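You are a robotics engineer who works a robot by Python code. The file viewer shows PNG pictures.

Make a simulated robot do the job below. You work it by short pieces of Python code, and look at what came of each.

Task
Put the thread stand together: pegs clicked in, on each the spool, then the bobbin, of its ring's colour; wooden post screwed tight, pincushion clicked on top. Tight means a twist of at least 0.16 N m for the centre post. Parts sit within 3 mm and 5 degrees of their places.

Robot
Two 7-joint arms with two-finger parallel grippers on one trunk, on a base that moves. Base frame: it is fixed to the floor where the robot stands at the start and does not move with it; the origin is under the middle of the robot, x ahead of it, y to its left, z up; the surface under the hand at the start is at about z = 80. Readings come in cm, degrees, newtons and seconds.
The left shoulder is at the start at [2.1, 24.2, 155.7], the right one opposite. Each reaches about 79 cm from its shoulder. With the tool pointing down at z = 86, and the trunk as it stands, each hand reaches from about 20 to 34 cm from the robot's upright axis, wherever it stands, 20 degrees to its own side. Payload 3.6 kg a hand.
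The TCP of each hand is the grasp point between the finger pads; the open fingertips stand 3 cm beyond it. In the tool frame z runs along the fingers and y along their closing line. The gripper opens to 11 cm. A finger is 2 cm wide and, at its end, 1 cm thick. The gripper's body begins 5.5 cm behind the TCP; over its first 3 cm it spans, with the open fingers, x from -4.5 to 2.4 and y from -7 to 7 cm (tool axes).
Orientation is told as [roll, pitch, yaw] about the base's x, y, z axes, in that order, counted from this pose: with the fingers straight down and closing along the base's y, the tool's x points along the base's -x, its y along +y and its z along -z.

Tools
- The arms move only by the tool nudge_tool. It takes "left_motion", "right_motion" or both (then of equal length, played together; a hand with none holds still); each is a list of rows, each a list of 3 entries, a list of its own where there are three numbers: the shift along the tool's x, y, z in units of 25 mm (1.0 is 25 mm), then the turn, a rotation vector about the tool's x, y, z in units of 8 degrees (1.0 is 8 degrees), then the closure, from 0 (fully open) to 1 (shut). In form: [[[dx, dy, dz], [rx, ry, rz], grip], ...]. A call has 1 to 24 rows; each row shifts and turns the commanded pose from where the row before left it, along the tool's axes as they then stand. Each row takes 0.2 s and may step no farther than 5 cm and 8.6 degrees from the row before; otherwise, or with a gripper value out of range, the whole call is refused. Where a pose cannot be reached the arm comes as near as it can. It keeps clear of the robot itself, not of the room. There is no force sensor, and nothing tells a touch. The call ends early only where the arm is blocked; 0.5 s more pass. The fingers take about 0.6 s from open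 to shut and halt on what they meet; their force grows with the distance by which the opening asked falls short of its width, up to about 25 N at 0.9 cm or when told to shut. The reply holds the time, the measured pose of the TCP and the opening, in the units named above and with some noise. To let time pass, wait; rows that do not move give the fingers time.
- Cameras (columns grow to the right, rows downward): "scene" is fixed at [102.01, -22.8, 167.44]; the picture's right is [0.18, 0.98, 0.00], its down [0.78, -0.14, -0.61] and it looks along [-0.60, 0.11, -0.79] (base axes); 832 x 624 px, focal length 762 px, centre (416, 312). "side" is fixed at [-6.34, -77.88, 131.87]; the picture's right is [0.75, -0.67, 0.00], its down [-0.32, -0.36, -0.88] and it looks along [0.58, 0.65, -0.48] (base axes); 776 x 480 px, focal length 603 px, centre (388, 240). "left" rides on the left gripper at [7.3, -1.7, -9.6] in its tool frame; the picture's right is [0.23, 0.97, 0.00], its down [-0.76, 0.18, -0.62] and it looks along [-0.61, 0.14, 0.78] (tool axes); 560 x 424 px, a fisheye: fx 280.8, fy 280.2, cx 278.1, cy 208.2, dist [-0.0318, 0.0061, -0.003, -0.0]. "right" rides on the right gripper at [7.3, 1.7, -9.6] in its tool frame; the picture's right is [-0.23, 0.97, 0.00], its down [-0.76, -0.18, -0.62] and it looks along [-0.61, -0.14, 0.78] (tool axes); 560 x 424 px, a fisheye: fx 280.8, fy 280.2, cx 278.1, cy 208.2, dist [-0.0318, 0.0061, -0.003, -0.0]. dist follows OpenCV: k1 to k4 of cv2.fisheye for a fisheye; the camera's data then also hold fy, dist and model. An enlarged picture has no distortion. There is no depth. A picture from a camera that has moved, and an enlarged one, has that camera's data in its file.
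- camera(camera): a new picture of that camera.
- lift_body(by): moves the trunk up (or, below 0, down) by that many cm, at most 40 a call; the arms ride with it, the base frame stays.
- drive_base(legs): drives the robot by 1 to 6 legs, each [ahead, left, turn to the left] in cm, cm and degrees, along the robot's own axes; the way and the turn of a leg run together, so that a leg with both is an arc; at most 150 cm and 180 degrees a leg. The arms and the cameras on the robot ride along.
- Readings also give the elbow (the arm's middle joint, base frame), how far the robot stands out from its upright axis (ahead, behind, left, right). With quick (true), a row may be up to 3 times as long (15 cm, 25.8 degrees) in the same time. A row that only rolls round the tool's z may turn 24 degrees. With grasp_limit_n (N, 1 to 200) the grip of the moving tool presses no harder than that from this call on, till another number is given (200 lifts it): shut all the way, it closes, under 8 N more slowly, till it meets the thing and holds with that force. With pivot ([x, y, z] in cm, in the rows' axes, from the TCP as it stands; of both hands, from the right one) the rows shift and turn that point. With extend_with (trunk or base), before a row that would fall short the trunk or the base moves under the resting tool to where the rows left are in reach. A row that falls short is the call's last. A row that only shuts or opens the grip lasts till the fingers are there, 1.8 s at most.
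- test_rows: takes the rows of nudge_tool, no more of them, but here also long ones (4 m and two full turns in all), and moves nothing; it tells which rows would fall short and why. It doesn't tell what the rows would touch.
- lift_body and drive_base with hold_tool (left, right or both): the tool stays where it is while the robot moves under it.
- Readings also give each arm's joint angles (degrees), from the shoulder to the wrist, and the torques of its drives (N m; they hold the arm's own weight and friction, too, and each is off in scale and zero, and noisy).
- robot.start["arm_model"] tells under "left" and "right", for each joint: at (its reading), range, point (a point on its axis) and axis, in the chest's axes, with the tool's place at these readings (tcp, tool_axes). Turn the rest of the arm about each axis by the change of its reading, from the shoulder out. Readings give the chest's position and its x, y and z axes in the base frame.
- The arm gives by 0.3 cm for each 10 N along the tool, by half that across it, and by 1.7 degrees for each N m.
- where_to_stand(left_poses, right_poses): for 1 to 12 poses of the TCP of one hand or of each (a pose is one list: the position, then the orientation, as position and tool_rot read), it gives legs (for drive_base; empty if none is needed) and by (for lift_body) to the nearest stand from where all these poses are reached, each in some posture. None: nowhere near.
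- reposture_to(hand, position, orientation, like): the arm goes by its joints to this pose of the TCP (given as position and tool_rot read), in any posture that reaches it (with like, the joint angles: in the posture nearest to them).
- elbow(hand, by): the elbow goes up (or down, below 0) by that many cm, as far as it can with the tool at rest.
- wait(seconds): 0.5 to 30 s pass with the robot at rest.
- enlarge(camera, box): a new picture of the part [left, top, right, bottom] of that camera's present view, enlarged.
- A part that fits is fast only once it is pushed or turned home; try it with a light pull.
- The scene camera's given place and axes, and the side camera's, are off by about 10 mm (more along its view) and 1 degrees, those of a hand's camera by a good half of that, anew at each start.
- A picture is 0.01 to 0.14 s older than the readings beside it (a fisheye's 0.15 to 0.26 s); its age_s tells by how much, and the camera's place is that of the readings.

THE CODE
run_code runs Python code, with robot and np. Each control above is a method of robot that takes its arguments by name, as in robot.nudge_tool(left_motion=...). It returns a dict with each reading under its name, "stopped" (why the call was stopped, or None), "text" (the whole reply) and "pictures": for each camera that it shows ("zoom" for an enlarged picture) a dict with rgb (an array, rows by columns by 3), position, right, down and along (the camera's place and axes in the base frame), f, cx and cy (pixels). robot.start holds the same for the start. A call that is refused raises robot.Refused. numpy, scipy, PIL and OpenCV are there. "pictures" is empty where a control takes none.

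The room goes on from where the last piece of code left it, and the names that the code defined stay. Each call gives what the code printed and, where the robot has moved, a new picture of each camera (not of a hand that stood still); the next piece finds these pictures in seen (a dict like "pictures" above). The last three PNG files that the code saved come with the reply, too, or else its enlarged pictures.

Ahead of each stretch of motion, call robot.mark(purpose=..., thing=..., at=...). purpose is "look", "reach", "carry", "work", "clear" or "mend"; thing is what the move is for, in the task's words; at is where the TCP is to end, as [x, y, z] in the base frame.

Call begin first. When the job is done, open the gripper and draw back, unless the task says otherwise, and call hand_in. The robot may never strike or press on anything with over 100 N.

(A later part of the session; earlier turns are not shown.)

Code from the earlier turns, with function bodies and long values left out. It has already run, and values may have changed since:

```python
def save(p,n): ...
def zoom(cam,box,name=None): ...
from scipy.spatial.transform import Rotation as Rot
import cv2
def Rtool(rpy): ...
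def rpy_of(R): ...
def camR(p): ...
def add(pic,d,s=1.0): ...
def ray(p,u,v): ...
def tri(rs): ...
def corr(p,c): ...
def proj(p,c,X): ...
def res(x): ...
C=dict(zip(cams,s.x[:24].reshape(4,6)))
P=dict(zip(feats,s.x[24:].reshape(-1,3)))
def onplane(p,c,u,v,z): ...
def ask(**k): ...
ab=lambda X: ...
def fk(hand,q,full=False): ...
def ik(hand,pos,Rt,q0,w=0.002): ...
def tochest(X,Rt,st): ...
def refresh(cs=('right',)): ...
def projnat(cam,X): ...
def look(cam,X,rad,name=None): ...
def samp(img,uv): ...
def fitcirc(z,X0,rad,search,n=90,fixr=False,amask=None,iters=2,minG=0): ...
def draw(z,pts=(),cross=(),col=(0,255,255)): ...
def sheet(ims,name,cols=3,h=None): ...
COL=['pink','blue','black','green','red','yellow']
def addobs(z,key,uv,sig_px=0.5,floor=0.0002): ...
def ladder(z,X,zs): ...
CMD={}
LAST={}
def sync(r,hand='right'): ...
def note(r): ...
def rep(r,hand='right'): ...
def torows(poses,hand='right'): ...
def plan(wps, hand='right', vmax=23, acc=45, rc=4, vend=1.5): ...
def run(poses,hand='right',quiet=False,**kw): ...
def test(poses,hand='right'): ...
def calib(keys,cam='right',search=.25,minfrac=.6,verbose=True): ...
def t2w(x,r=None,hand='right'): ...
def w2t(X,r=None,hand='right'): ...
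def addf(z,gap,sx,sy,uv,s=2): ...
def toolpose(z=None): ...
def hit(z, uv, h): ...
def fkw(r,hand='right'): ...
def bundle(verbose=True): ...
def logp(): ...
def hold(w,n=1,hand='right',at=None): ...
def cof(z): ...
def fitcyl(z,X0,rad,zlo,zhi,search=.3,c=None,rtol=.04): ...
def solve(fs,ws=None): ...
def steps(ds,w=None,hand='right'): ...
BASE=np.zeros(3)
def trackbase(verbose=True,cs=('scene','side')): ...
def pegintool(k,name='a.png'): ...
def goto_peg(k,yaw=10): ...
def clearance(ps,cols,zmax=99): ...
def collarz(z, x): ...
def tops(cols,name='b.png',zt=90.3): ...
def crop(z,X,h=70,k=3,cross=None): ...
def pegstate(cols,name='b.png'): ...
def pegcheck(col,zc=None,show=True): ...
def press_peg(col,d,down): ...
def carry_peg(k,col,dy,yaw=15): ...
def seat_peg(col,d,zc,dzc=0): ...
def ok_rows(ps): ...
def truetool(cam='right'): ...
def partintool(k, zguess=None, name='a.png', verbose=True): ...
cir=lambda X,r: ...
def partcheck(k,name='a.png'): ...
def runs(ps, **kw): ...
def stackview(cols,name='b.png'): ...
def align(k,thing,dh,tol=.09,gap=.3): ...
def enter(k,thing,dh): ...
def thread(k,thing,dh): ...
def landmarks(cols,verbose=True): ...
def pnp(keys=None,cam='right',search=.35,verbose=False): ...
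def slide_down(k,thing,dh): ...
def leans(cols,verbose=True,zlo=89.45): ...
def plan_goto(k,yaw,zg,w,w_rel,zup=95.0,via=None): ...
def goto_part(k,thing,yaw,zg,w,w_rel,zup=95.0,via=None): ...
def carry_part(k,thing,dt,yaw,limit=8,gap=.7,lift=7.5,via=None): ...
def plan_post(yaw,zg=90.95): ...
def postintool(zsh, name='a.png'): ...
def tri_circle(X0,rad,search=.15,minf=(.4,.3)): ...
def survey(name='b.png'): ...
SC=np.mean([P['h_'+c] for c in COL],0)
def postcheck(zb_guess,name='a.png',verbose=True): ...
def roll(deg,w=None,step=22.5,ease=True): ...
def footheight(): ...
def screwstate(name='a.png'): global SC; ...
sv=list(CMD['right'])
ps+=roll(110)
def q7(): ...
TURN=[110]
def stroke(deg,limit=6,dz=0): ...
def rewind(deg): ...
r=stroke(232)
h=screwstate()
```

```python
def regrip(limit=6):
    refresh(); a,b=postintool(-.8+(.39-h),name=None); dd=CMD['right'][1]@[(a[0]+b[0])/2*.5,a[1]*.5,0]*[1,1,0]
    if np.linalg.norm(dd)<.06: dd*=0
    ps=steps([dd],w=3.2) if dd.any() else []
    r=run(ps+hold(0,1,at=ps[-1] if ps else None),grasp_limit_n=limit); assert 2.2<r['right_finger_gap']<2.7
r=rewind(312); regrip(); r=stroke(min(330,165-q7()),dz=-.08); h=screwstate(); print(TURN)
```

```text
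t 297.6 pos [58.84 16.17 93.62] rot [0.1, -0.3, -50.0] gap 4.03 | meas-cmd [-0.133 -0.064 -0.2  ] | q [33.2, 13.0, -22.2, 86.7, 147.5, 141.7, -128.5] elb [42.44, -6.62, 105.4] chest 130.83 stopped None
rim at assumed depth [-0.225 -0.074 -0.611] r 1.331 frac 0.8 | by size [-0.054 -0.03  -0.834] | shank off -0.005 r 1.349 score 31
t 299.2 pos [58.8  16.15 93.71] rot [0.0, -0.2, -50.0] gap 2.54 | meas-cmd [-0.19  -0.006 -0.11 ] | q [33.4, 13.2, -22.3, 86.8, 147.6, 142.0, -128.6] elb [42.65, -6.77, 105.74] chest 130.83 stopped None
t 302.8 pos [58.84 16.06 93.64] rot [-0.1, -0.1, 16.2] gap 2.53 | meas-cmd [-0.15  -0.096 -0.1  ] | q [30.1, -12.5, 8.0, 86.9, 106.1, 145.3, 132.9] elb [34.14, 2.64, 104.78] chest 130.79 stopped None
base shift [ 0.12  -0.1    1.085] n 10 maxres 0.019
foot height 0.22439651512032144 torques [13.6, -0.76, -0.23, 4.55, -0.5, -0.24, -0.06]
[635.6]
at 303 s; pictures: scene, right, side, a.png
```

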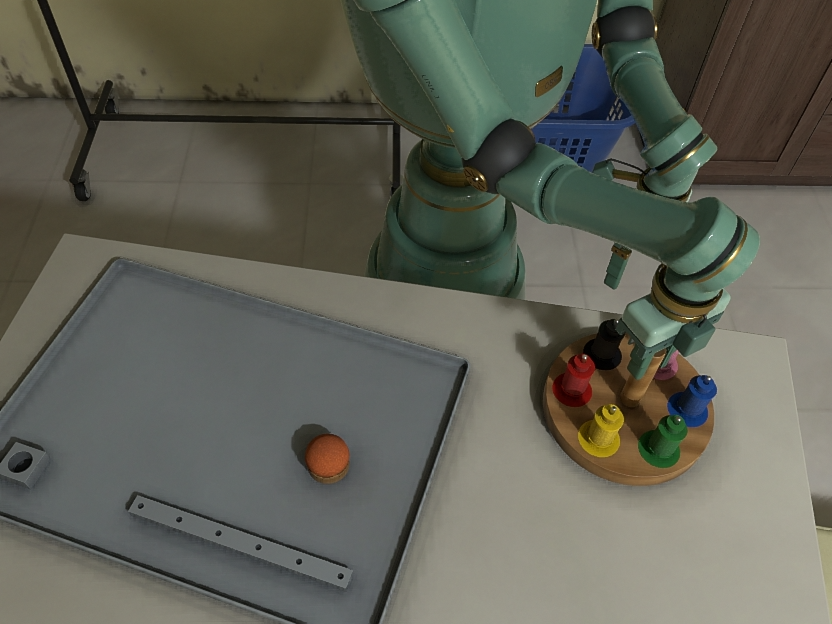

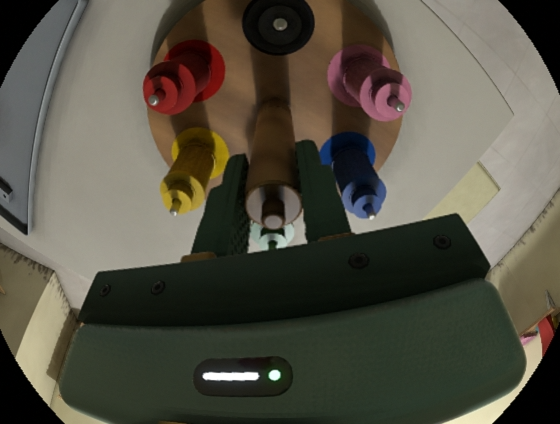

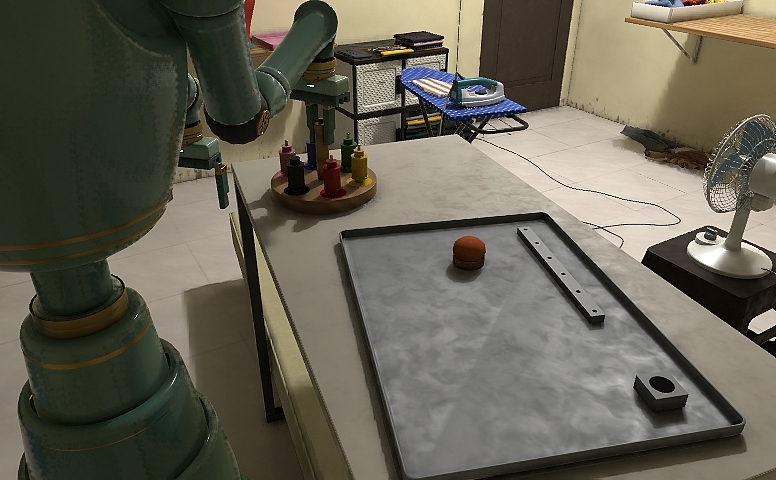

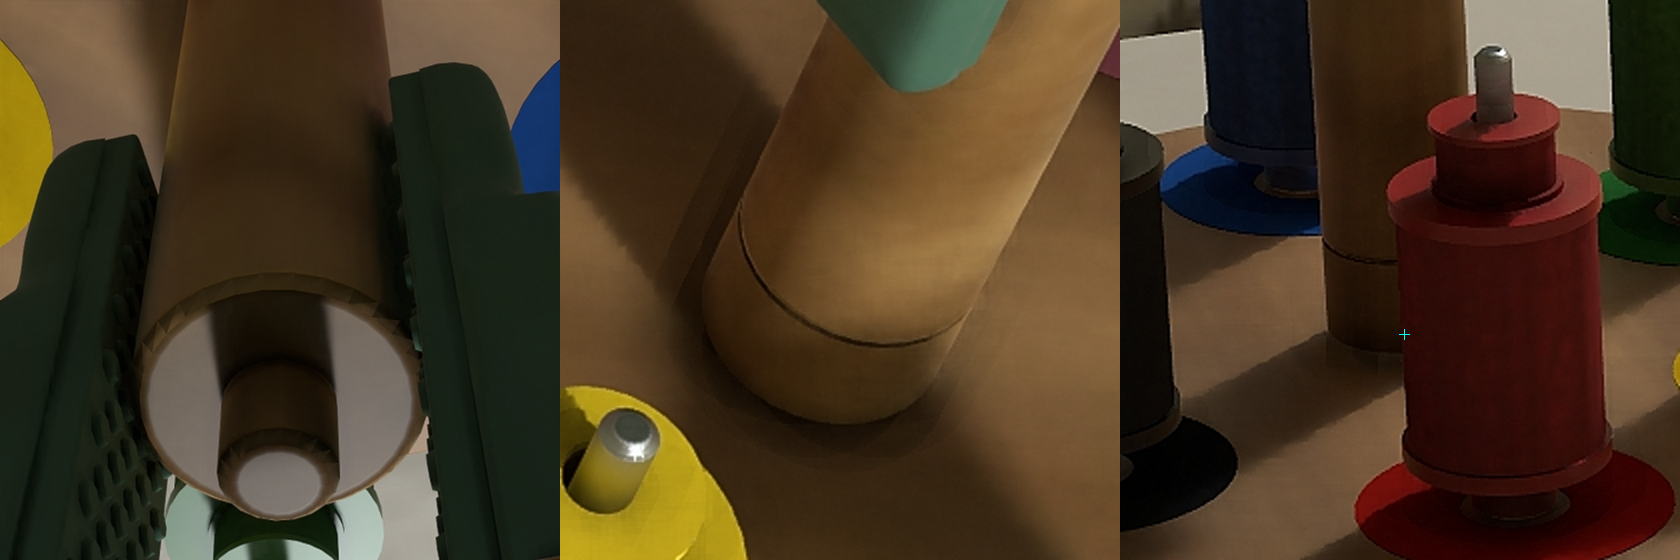

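```python
def regrip(limit=6):
    refresh(); a,b=postintool(-.85,name=None); dd=CMD['right'][1]@[b[0]*.5,b[1]*.5,0]*[1,1,0]
    if np.linalg.norm(dd)<.06: dd*=0
    ps=steps([dd],w=3.2) if dd.any() else []
    r=run(ps+hold(0,1,at=ps[-1] if ps else None),grasp_limit_n=limit); assert 2.2<r['right_finger_gap']<2.7
r=rewind(326); regrip(); r=stroke(350,dz=-.08); h=screwstate(); print(TURN)
```

```text
t 306.7 pos [58.77 15.96 93.6 ] rot [-0.2, -0.1, -17.1] gap 4.03 | meas-cmd [-0.22  -0.196 -0.14 ] | q [35.3, 17.6, -28.1, 86.9, 157.5, 137.5, -153.4] elb [44.0, -7.83, 106.17] chest 130.81 stopped None
rim at assumed depth [ 0.039  0.029 -0.75 ] r 1.293 frac 0.68 | by size [ 0.002  0.02  -0.701] | shank off 0.008 r 1.315 score 25
t 308.3 pos [58.82 16.21 93.62] rot [-0.2, 0.0, -17.5] gap 2.54 | meas-cmd [-0.17   0.054 -0.12 ] | q [35.3, 17.4, -28.0, 86.8, 157.5, 137.5, -153.1] elb [43.97, -8.27, 106.41] chest 130.8 stopped None
t 312.3 pos [58.79 16.08 93.42] rot [-0.1, 0.0, -7.7] gap 2.5 | meas-cmd [-0.2   -0.076 -0.24 ] | q [30.3, -13.8, 9.8, 86.7, 105.0, 144.1, 156.2] elb [33.91, 3.17, 104.65] chest 130.8 stopped None
base shift [ 0.119 -0.102  1.088] n 8 maxres 0.021
foot height 0.1407509256050659 torques [13.83, -1.33, -0.63, 4.7, -0.39, -0.02, -0.03]
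[985.6]
at 312 s; pictures: scene, right, side, a.png
```

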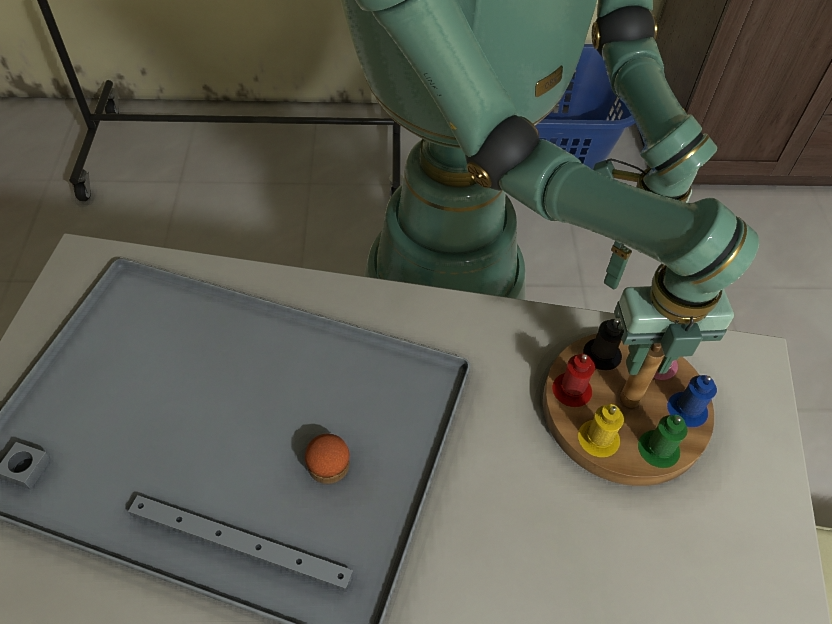

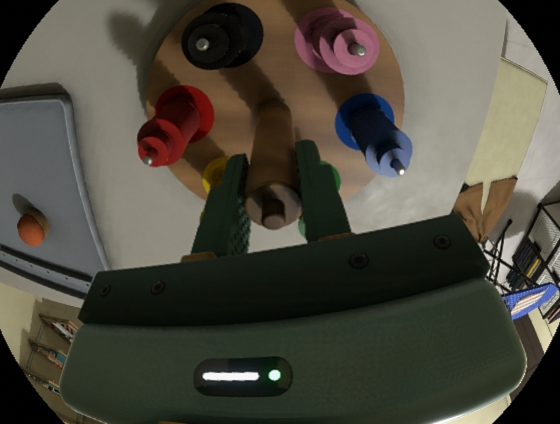

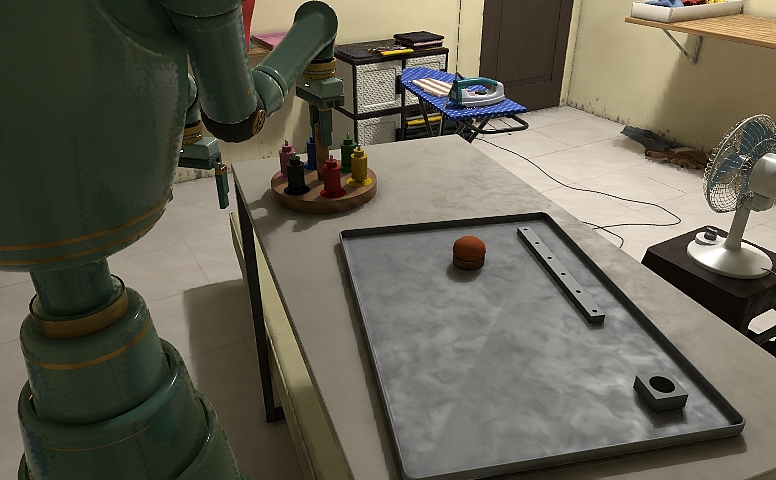

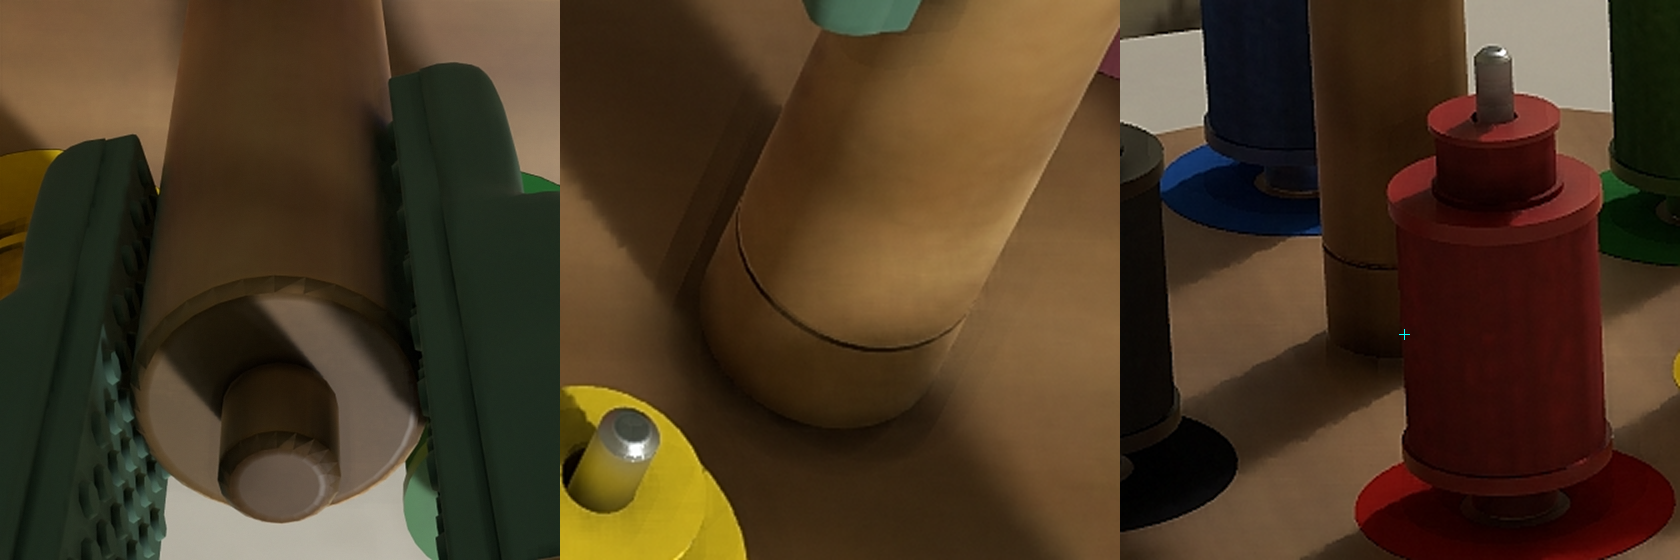

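```python
def careful(total,part,limit=6,dz=-.08):
    done=0; b0=BASE[2]
    while done<total-1:
        a=min(part,total-done); r=stroke(a,limit,dz if done==0 else 0); done+=a; h=screwstate()
        if abs(r['right_joint torques'][6]+.05)>.075 or abs(BASE[2]-b0)>1: print('resistance after',done); break
    return done
r=rewind(350); regrip(); done=careful(350,117); print(TURN)
```

```text
t 316.4 pos [58.79 16.07 93.45] rot [-0.2, 0.1, -17.5] gap 4.04 | meas-cmd [-0.2   -0.086 -0.21 ] | q [35.5, 18.0, -28.6, 87.0, 158.5, 137.3, -152.3] elb [44.19, -8.06, 106.14] chest 130.69 stopped None
rim at assumed depth [-0.046  0.078 -0.75 ] r 1.294 frac 0.68 | by size [-0.079  0.069 -0.706] | shank off 0.0 r 1.33 score 25
t 318.0 pos [58.68 16.19 93.53] rot [-0.2, -0.2, -17.5] gap 2.57 | meas-cmd [-0.31   0.034 -0.13 ] | q [35.5, 17.9, -28.7, 87.2, 158.3, 137.2, -152.1] elb [44.15, -8.22, 106.71] chest 130.69 stopped None
t 320.0 pos [58.82 16.13 93.46] rot [0.1, -0.3, -134.5] gap 2.57 | meas-cmd [-0.17  -0.026 -0.12 ] | q [29.8, -2.1, -3.8, 86.7, 118.4, 149.3, -67.8] elb [37.4, -1.21, 103.83] chest 130.69 stopped None
base shift [ 0.118 -0.105  1.081] n 10 maxres 0.02
foot height 0.10119908145443501 torques [12.89, 0.11, 1.06, 4.28, -0.3, -0.22, -0.03]
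t 321.7 pos [58.8  16.18 93.41] rot [-0.3, 0.0, 108.3] gap 2.57 | meas-cmd [-0.19   0.024 -0.17 ] | q [29.8, -13.1, 8.7, 87.0, 106.2, 144.1, 41.2] elb [33.82, 2.88, 104.51] chest 130.85 stopped None
base shift [ 0.117 -0.106  1.087] n 9 maxres 0.02
foot height 0.09284774081592785 torques [11.56, -1.33, -0.21, 3.52, -0.38, 0.07, -0.06]
t 323.4 pos [58.77 16.11 93.46] rot [-0.3, 0.2, -7.8] gap 2.56 | meas-cmd [-0.22  -0.046 -0.12 ] | q [30.3, -13.7, 9.5, 86.6, 104.7, 144.7, 156.0] elb [34.15, 3.24, 104.7] chest 130.66 stopped None
base shift [ 0.117 -0.108  1.099] n 9 maxres 0.02
foot height 0.08240765829476109 torques [14.57, -1.68, -0.94, 4.96, -0.1, -0.04, -0.04]
[1335.6]
at 323 s; pictures: scene, side, a.png
```

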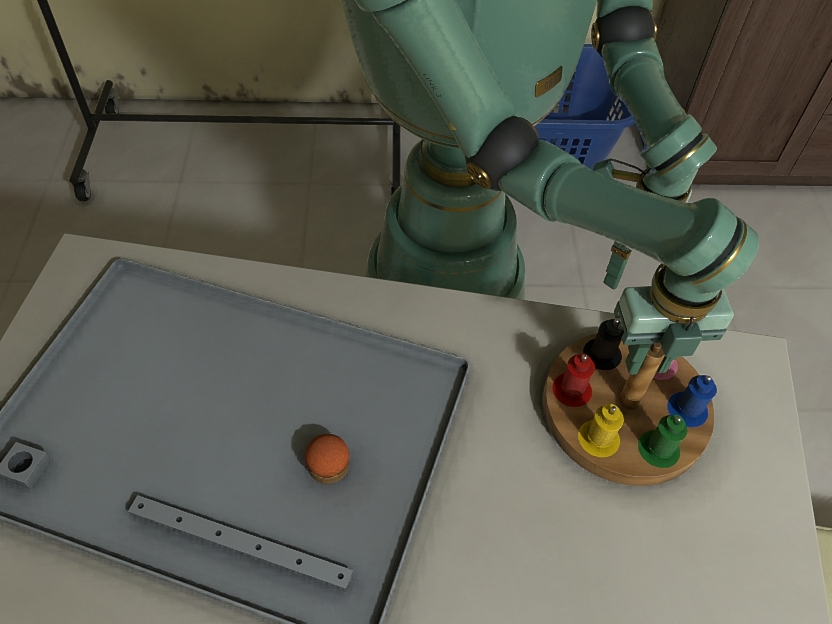

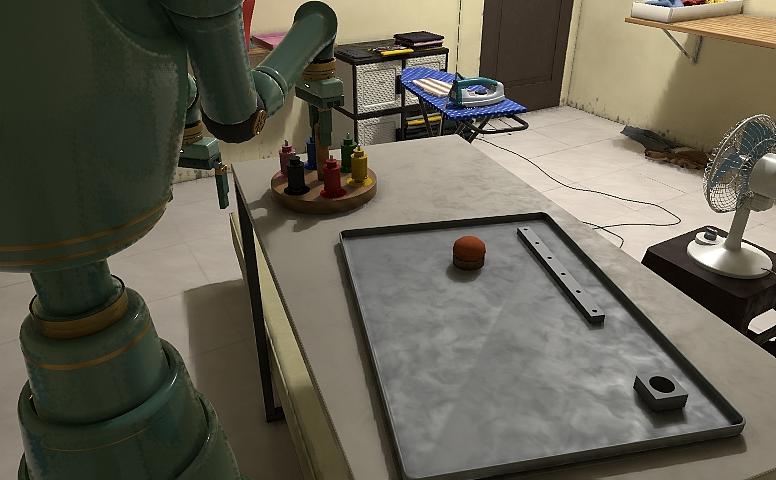

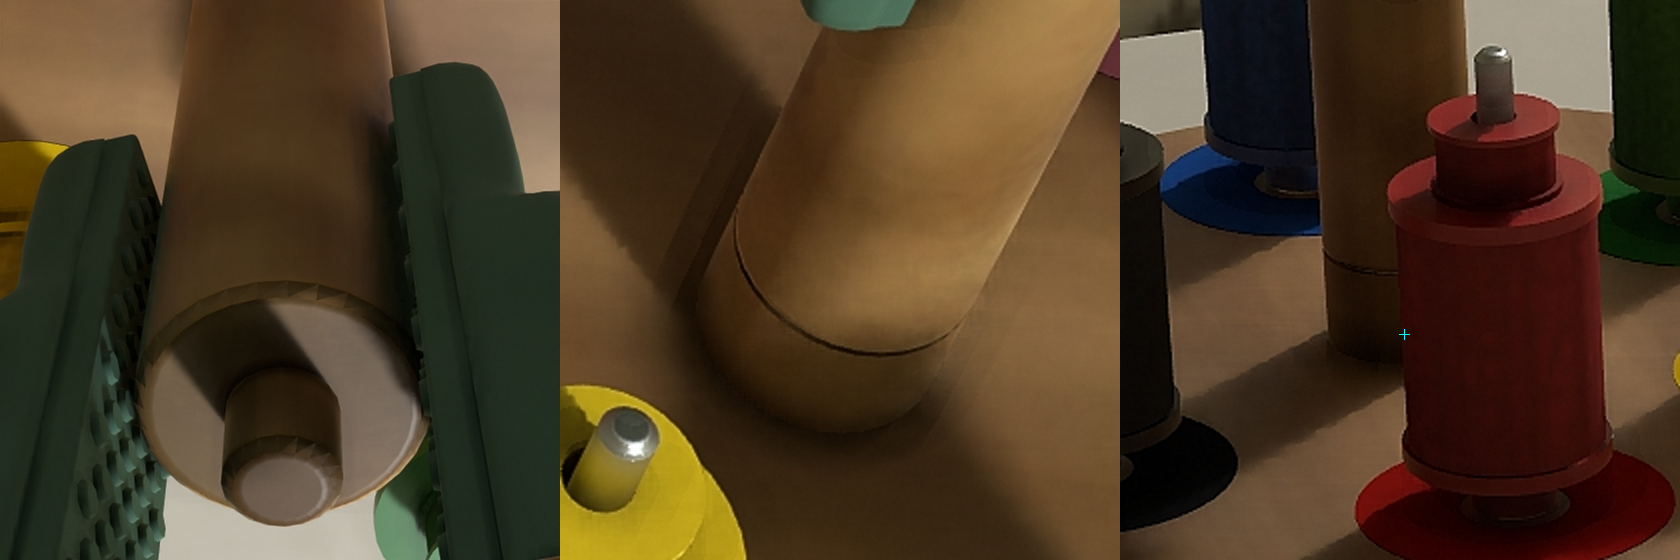

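```python
h=screwstate()
```

```text
base shift [ 0.12  -0.106  1.068] n 9 maxres 0.02
foot height 0.09852409568938678 torques [14.57, -1.68, -0.94, 4.96, -0.1, -0.04, -0.04]
at 323 s; pictures: a.png
```

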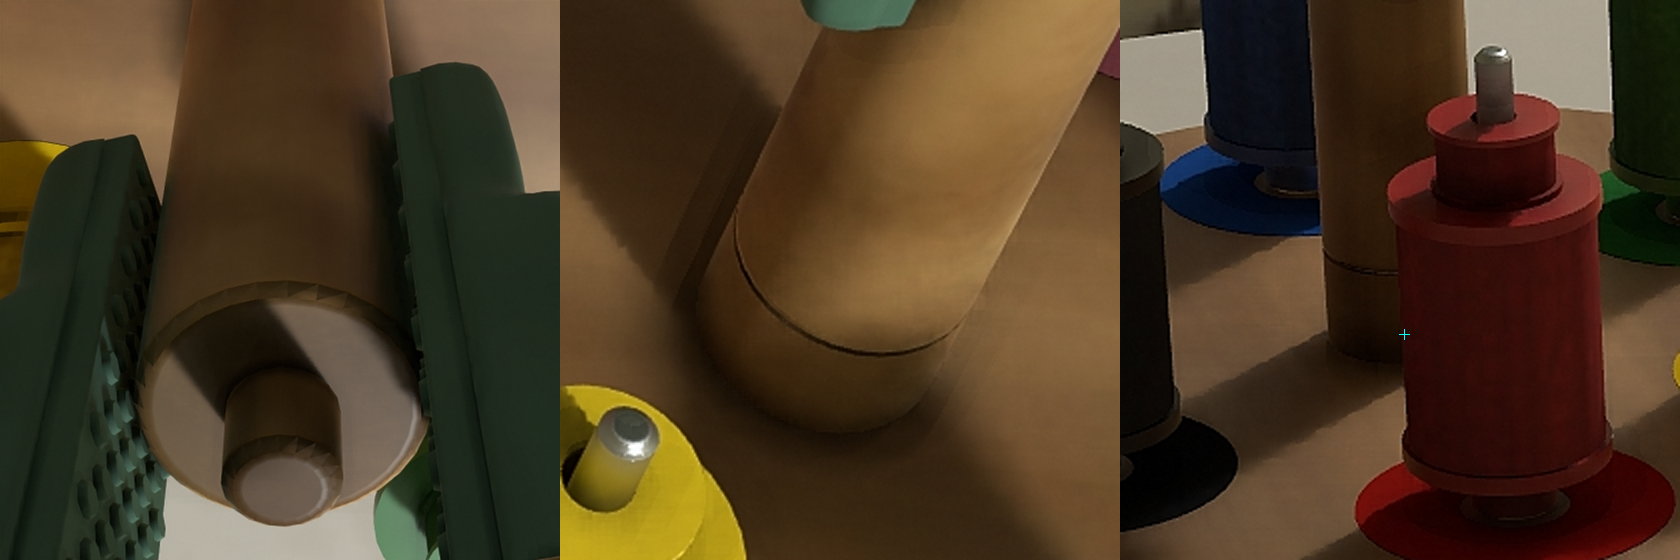

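```python
rewind(345); regrip(6); print(CMD['right'][0], q7(), LAST['right_joint torques'])
HAND=[]
def snap():
    p,R=toolpose(); zr=look('right',p+R@[0,0,1],2.6); HAND.append((TURN[0],zr['rgb'].copy()))
refresh(); snap()
r=stroke(60,6,-.08); h=screwstate(); snap()
```

```text
t 327.6 pos [58.93 16.19 93.43] rot [-0.1, -0.1, -22.4] gap 4.03 | meas-cmd [-0.06   0.034 -0.15 ] | q [34.4, 15.8, -25.7, 86.7, 153.9, 138.9, -151.0] elb [43.5, -7.47, 106.05] chest 130.7 stopped None
rim at assumed depth [ 0.037  0.072 -0.75 ] r 1.292 frac 0.73 | by size [-0.008  0.061 -0.691] | shank off -0.01 r 1.315 score 36
t 329.2 pos [58.91 16.23 93.43] rot [-0.2, 0.0, -22.4] gap 2.59 | meas-cmd [-0.08   0.074 -0.15 ] | q [34.5, 15.7, -25.7, 86.5, 153.9, 138.9, -151.0] elb [43.39, -7.55, 106.15] chest 130.7 stopped None
[58.99  16.156 93.58 ] -151.0 [15.56, 1.92, 3.23, 4.57, -0.03, -0.01, -0.07]
t 330.6 pos [58.69 16.04 93.46] rot [-0.1, -0.3, -82.7] gap 2.59 | meas-cmd [-0.3   -0.116 -0.04 ] | q [30.9, 6.3, -13.6, 86.7, 133.2, 146.9, -107.6] elb [39.8, -4.44, 104.38] chest 130.7 stopped None
base shift [ 0.118 -0.107  1.086] n 8 maxres 0.02
foot height 0.02589824746542055 torques [13.09, -0.07, 1.82, 4.62, 0.19, 0.34, -0.05]
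at 331 s; pictures: scene, right, side, a.png
```

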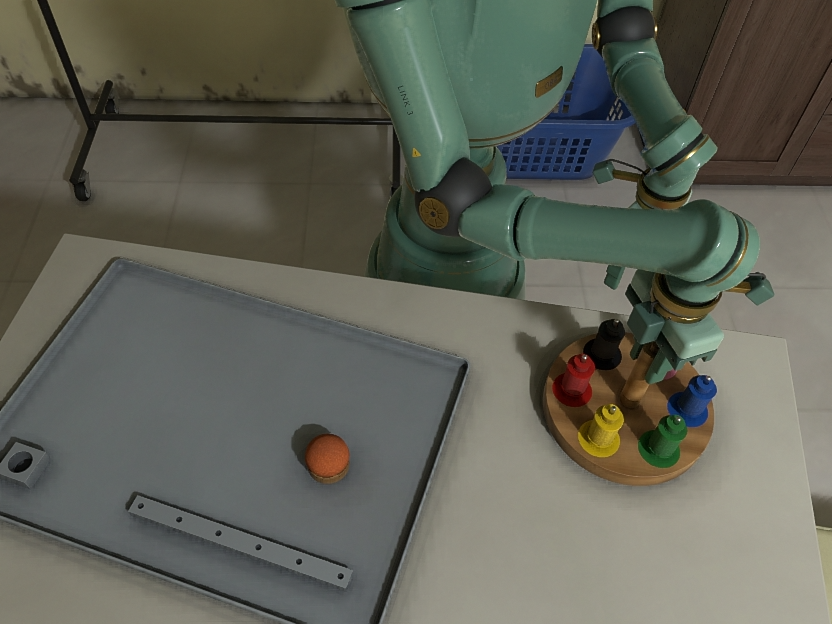

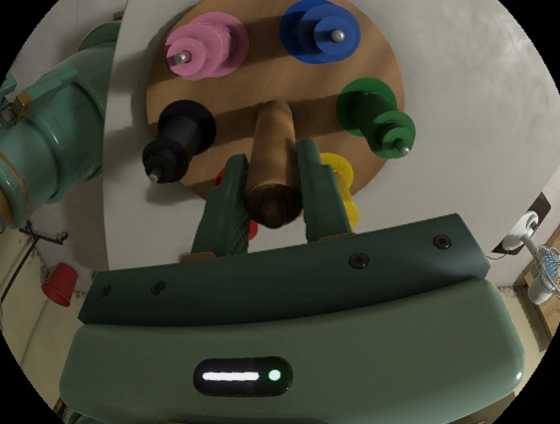

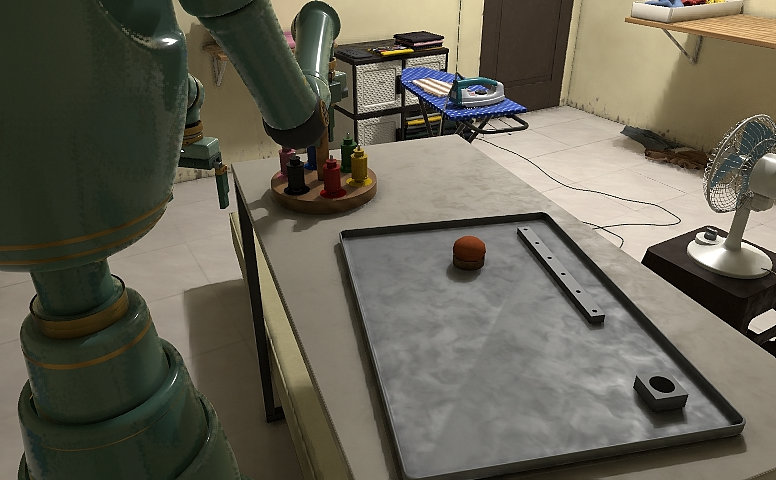

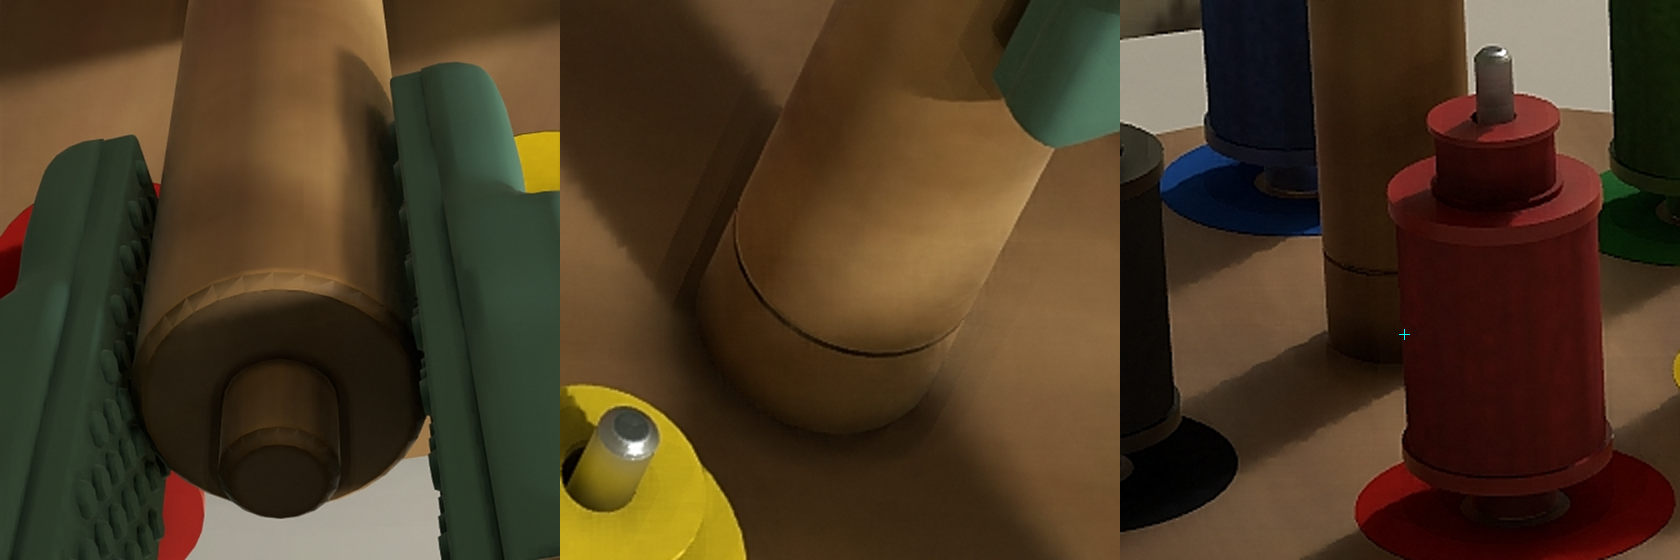

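```python
for i in range(2):
    r=stroke(45,6,0); h=screwstate(); snap()
    if abs(r['right_joint torques'][6]+.05)>.075 or abs(BASE[2]-1.09)>.7: print('resistance'); break
sheet([cv2.resize(a,(420,420)) for t,a in HAND[-4:]],'b.png',4)
```

```text
t 331.4 pos [58.68 16.04 93.46] rot [0.2, -0.1, -127.6] gap 2.55 | meas-cmd [-0.31  -0.116 -0.04 ] | q [29.6, -2.7, -3.3, 86.7, 118.1, 148.6, -74.6] elb [37.03, -1.03, 104.14] chest 130.71 stopped None
base shift [ 0.118 -0.107  1.089] n 8 maxres 0.019
foot height 0.031524114554611044 torques [14.67, -0.49, 0.33, 4.55, -0.1, 0.02, -0.05]
t 332.4 pos [58.74 16.17 93.41] rot [0.1, -0.2, -172.6] gap 2.59 | meas-cmd [-0.25   0.014 -0.09 ] | q [29.7, -10.9, 6.2, 86.7, 108.0, 146.0, -37.0] elb [34.7, 2.11, 104.54] chest 130.79 stopped None
base shift [ 0.116 -0.106  1.084] n 10 maxres 0.019
foot height 0.027867725584252934 torques [14.68, -2.16, -1.31, 5.54, 0.08, 0.23, -0.02]
at 332 s; pictures: scene, right, side, a.png, b.png
```

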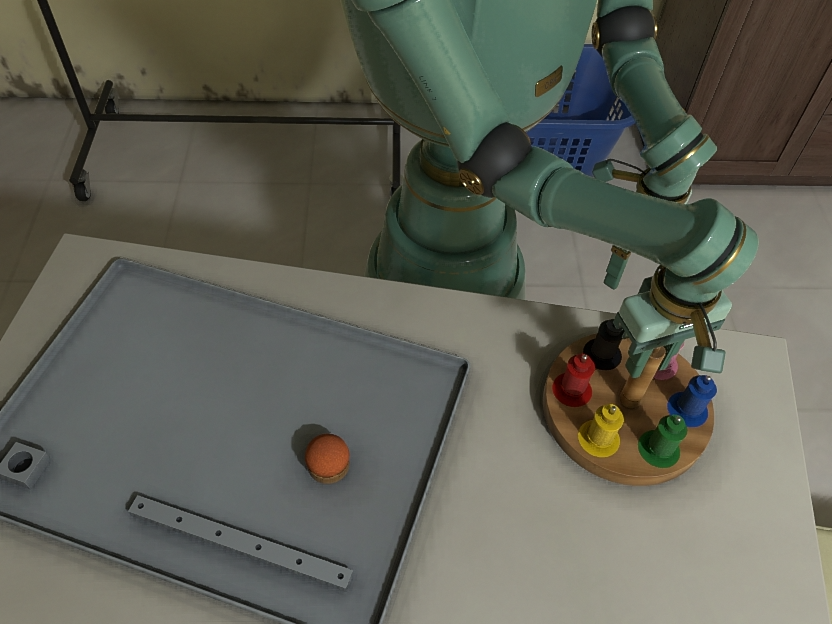

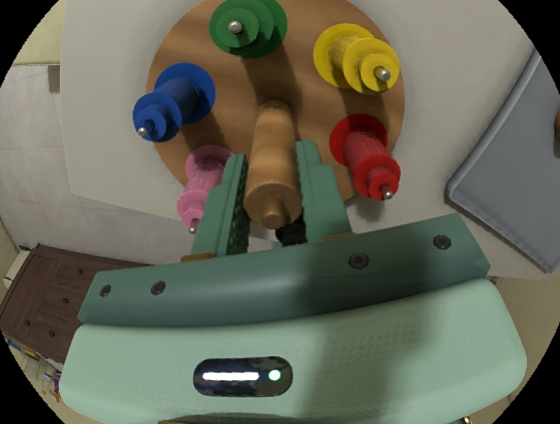

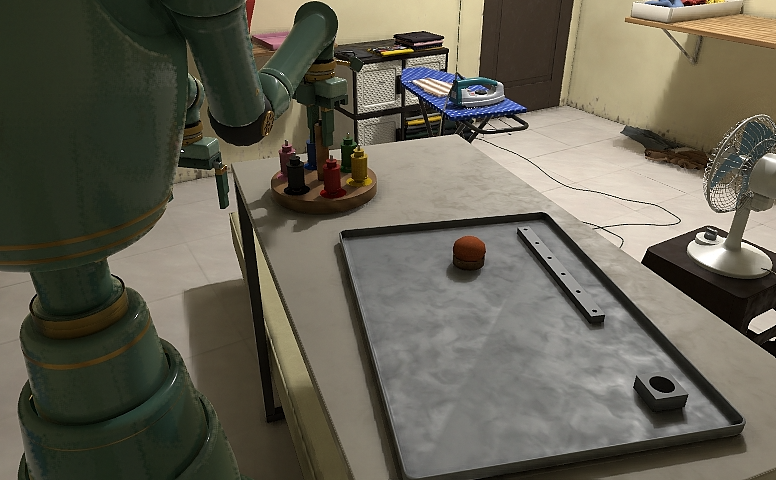

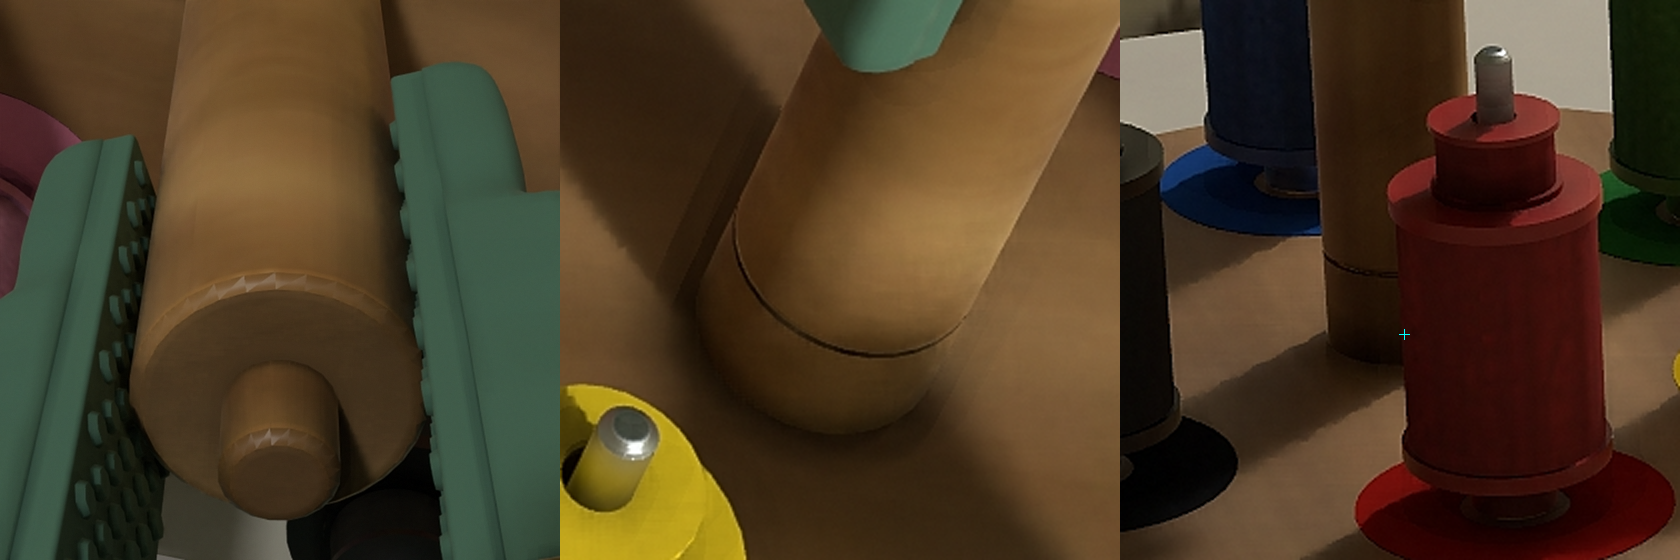

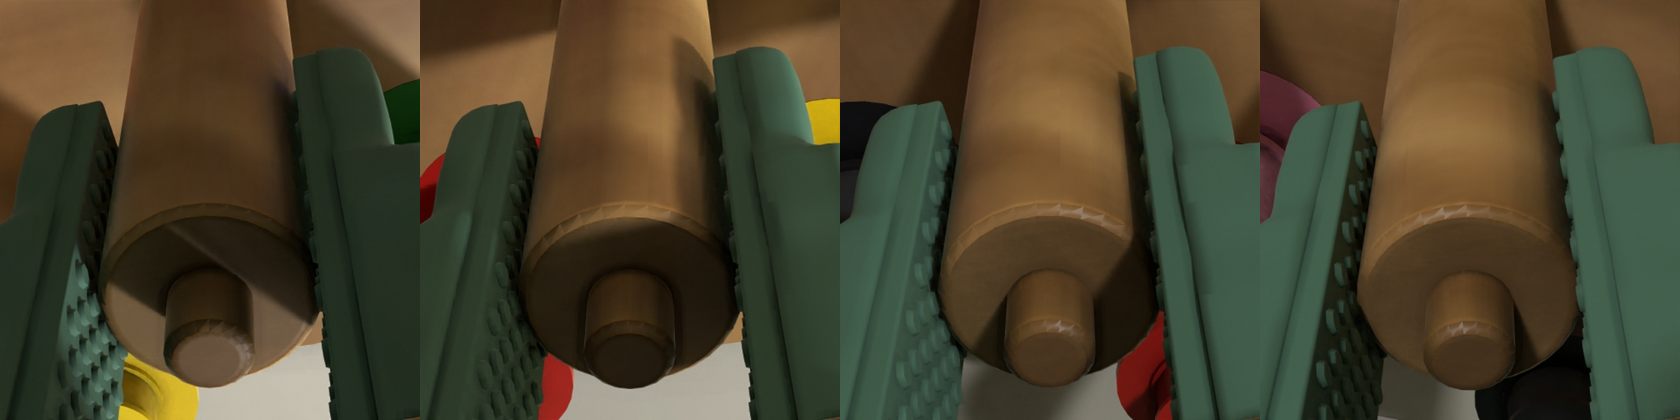

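```python
from scipy import ndimage as ndi
def hp(a,s1=2,s2=18):
    g=np.log(a.astype(float).sum(2)+20); return ndi.gaussian_filter(g,s1)-ndi.gaussian_filter(g,s2)
def chroma(a,s1=3,s2=30):
    a=a.astype(float)+5; g=np.log(a[...,0]/a[...,1]); return ndi.gaussian_filter(g,s1)-ndi.gaussian_filter(g,s2)
print(HAND[0][1].shape)
ims=[np.repeat(np.clip(128+hp(a)*2500,0,255).astype(np.uint8)[...,None],3,2) for t,a in HAND[-4:]]
ims2=[np.repeat(np.clip(128+chroma(a)*5000,0,255).astype(np.uint8)[...,None],3,2) for t,a in HAND[-4:]]
sheet([cv2.resize(a,(420,420)) for a in ims+ims2],'b.png',4)
```

```text
(560, 560, 3)
at 332 s; pictures: b.png
```

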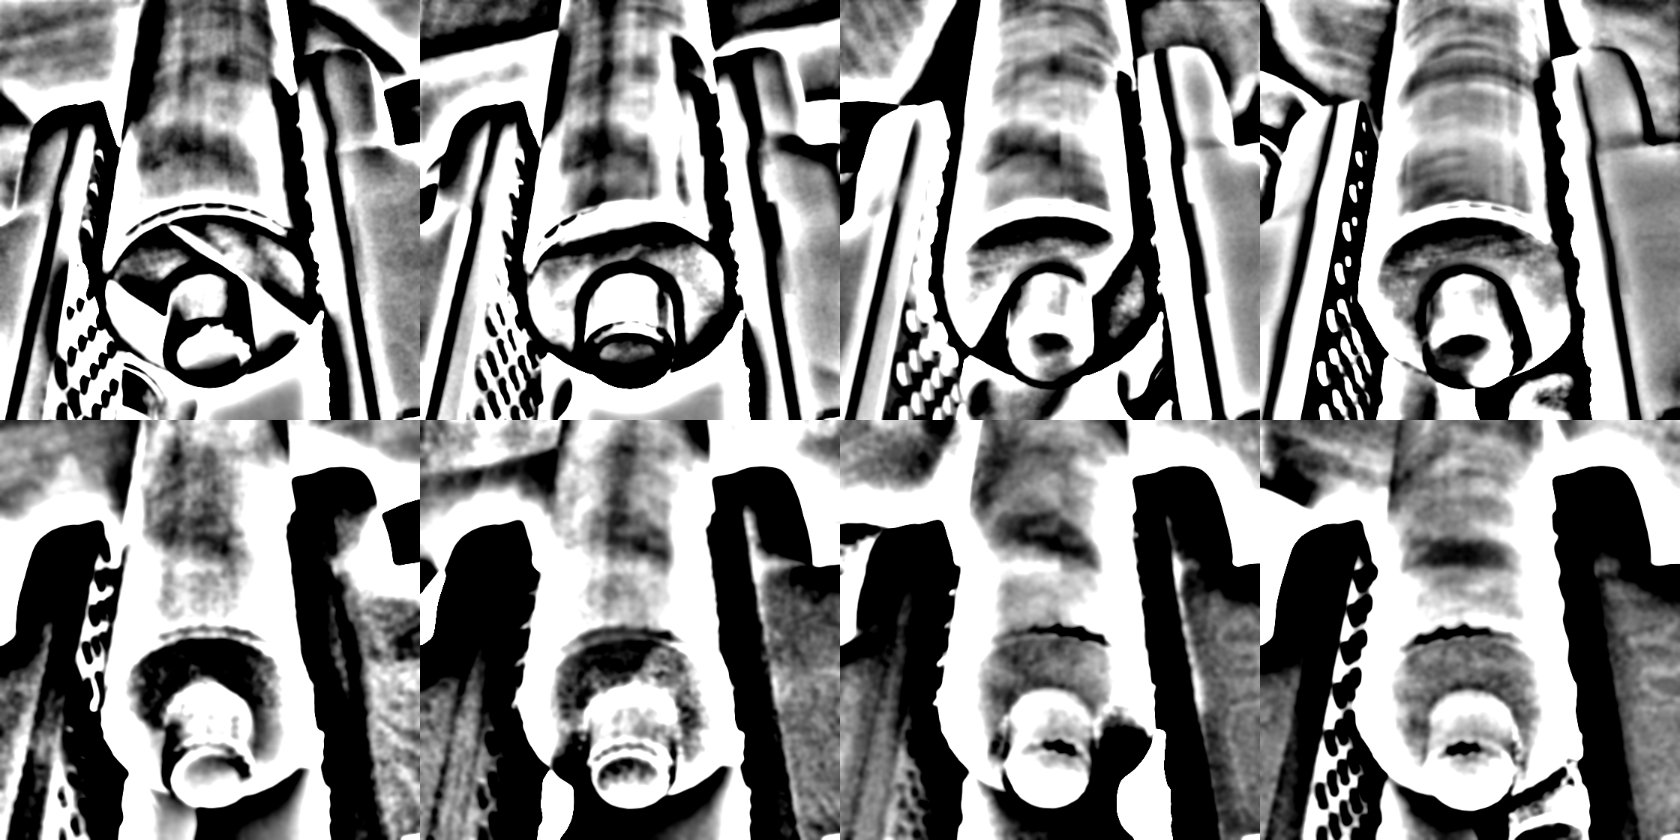

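```python
r=robot.camera(camera='side'); print([k for k in r.keys()])
def tq7(n=12):
    v=[]
    for i in range(n):
        r=robot.camera(camera='side'); 
        if 'right_joint torques' in r: v.append(r['right_joint torques'])
    return np.array(v)
v=tq7(); print(v[:,6] if len(v) else None)
def unwrap(cam='scene',h0=.3,h1=7,n=3):
    acc=0
    for k in range(n):
        z=look(cam,SC+[0,0,3.5],3); o,_=corr(z,cof(z)); a0=np.degrees(np.arctan2(*(o-SC)[1::-1]))
        th=np.radians(a0+np.arange(-75,75.1,.5)); hh=np.arange(h1,h0,-.02)
        X=SC+np.stack(np.broadcast_arrays(1.3*np.cos(th)[None],1.3*np.sin(th)[None],hh[:,None]),-1)
        uv=proj(z,cof(z),X).astype(np.float32); acc=acc+cv2.remap(z['rgb'],uv[...,0],uv[...,1],cv2.INTER_CUBIC).astype(float)
    return acc/n
UW=[(TURN[0],unwrap())]
def showuw(L,name='b.png'):
    ims=[]
    for t,u in L: ims.append(np.clip(u*1.3,0,255).astype(np.uint8))
    for t,u in L: ims.append(np.repeat(np.clip(128+hp(u,1.5,15)*3000,0,255).astype(np.uint8)[...,None],3,2))
    sheet(ims,name,len(L))
showuw(UW)
```

```text
['stopped', 'text', 'taken', 'pictures']
None
at 332 s; pictures: b.png
```

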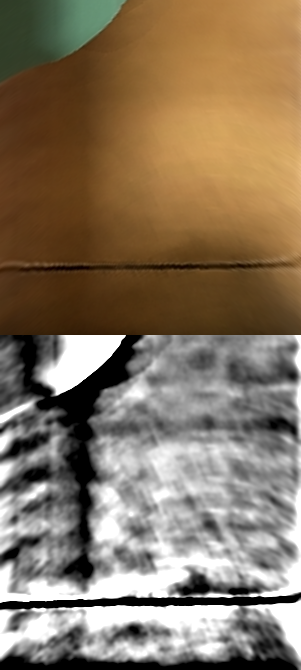

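```python
def tq7(n=4):
    v=[LAST['right_joint torques']]
    for i in range(n):
        r=robot.wait(seconds=.5); note(r); v.append(r['right_joint torques'])
    return np.array(v)
def shiftuw(a,b):
    A=hp(a,1.2,10)[60:255]; B=hp(b,1.2,10)[60:255]
    A=A-A.mean(0); B=B-B.mean(0); A=A-A.mean(1,keepdims=True); B=B-B.mean(1,keepdims=True); sd=.006
    A=np.clip(A,-3*sd,3*sd); B=np.clip(B,-3*sd,3*sd); out=[]
    for s in range(-170,171):
        x=A[:,30+max(0,s):271+min(0,s)]; y=B[:,30+max(0,-s):271+min(0,-s)]
        out.append((x*y).sum()/np.sqrt((x*x).sum()*(y*y).sum()))
    out=np.array(out); k=out.argmax(); return (k-170)*.5,round(out[k],2),round(out[170],2)
r=stroke(40,6,0); v=tq7(3); print(v[:,6]); h=screwstate(); UW.append((TURN[0],unwrap())); print(shiftuw(UW[-2][1],UW[-1][1])); showuw(UW)
```

```text
t 333.2 pos [58.51 16.2  93.36] rot [-0.1, -0.3, 147.3] gap 2.59 | meas-cmd [-0.48   0.044 -0.14 ] | q [29.8, -12.9, 8.4, 86.9, 106.4, 144.7, 2.1] elb [34.12, 2.85, 104.85] chest 130.73 stopped None
[ 0.07  0.02 -0.01 -0.01]
base shift [ 0.117 -0.122  0.975] n 10 maxres 0.013
foot height 0.030595451371186966 torques [13.69, -0.14, -0.41, 4.96, -0.53, -0.26, -0.01]
(np.float64(3.0), np.float64(0.4), np.float64(0.32))
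at 335 s; pictures: scene, right, side, a.png, b.png
```

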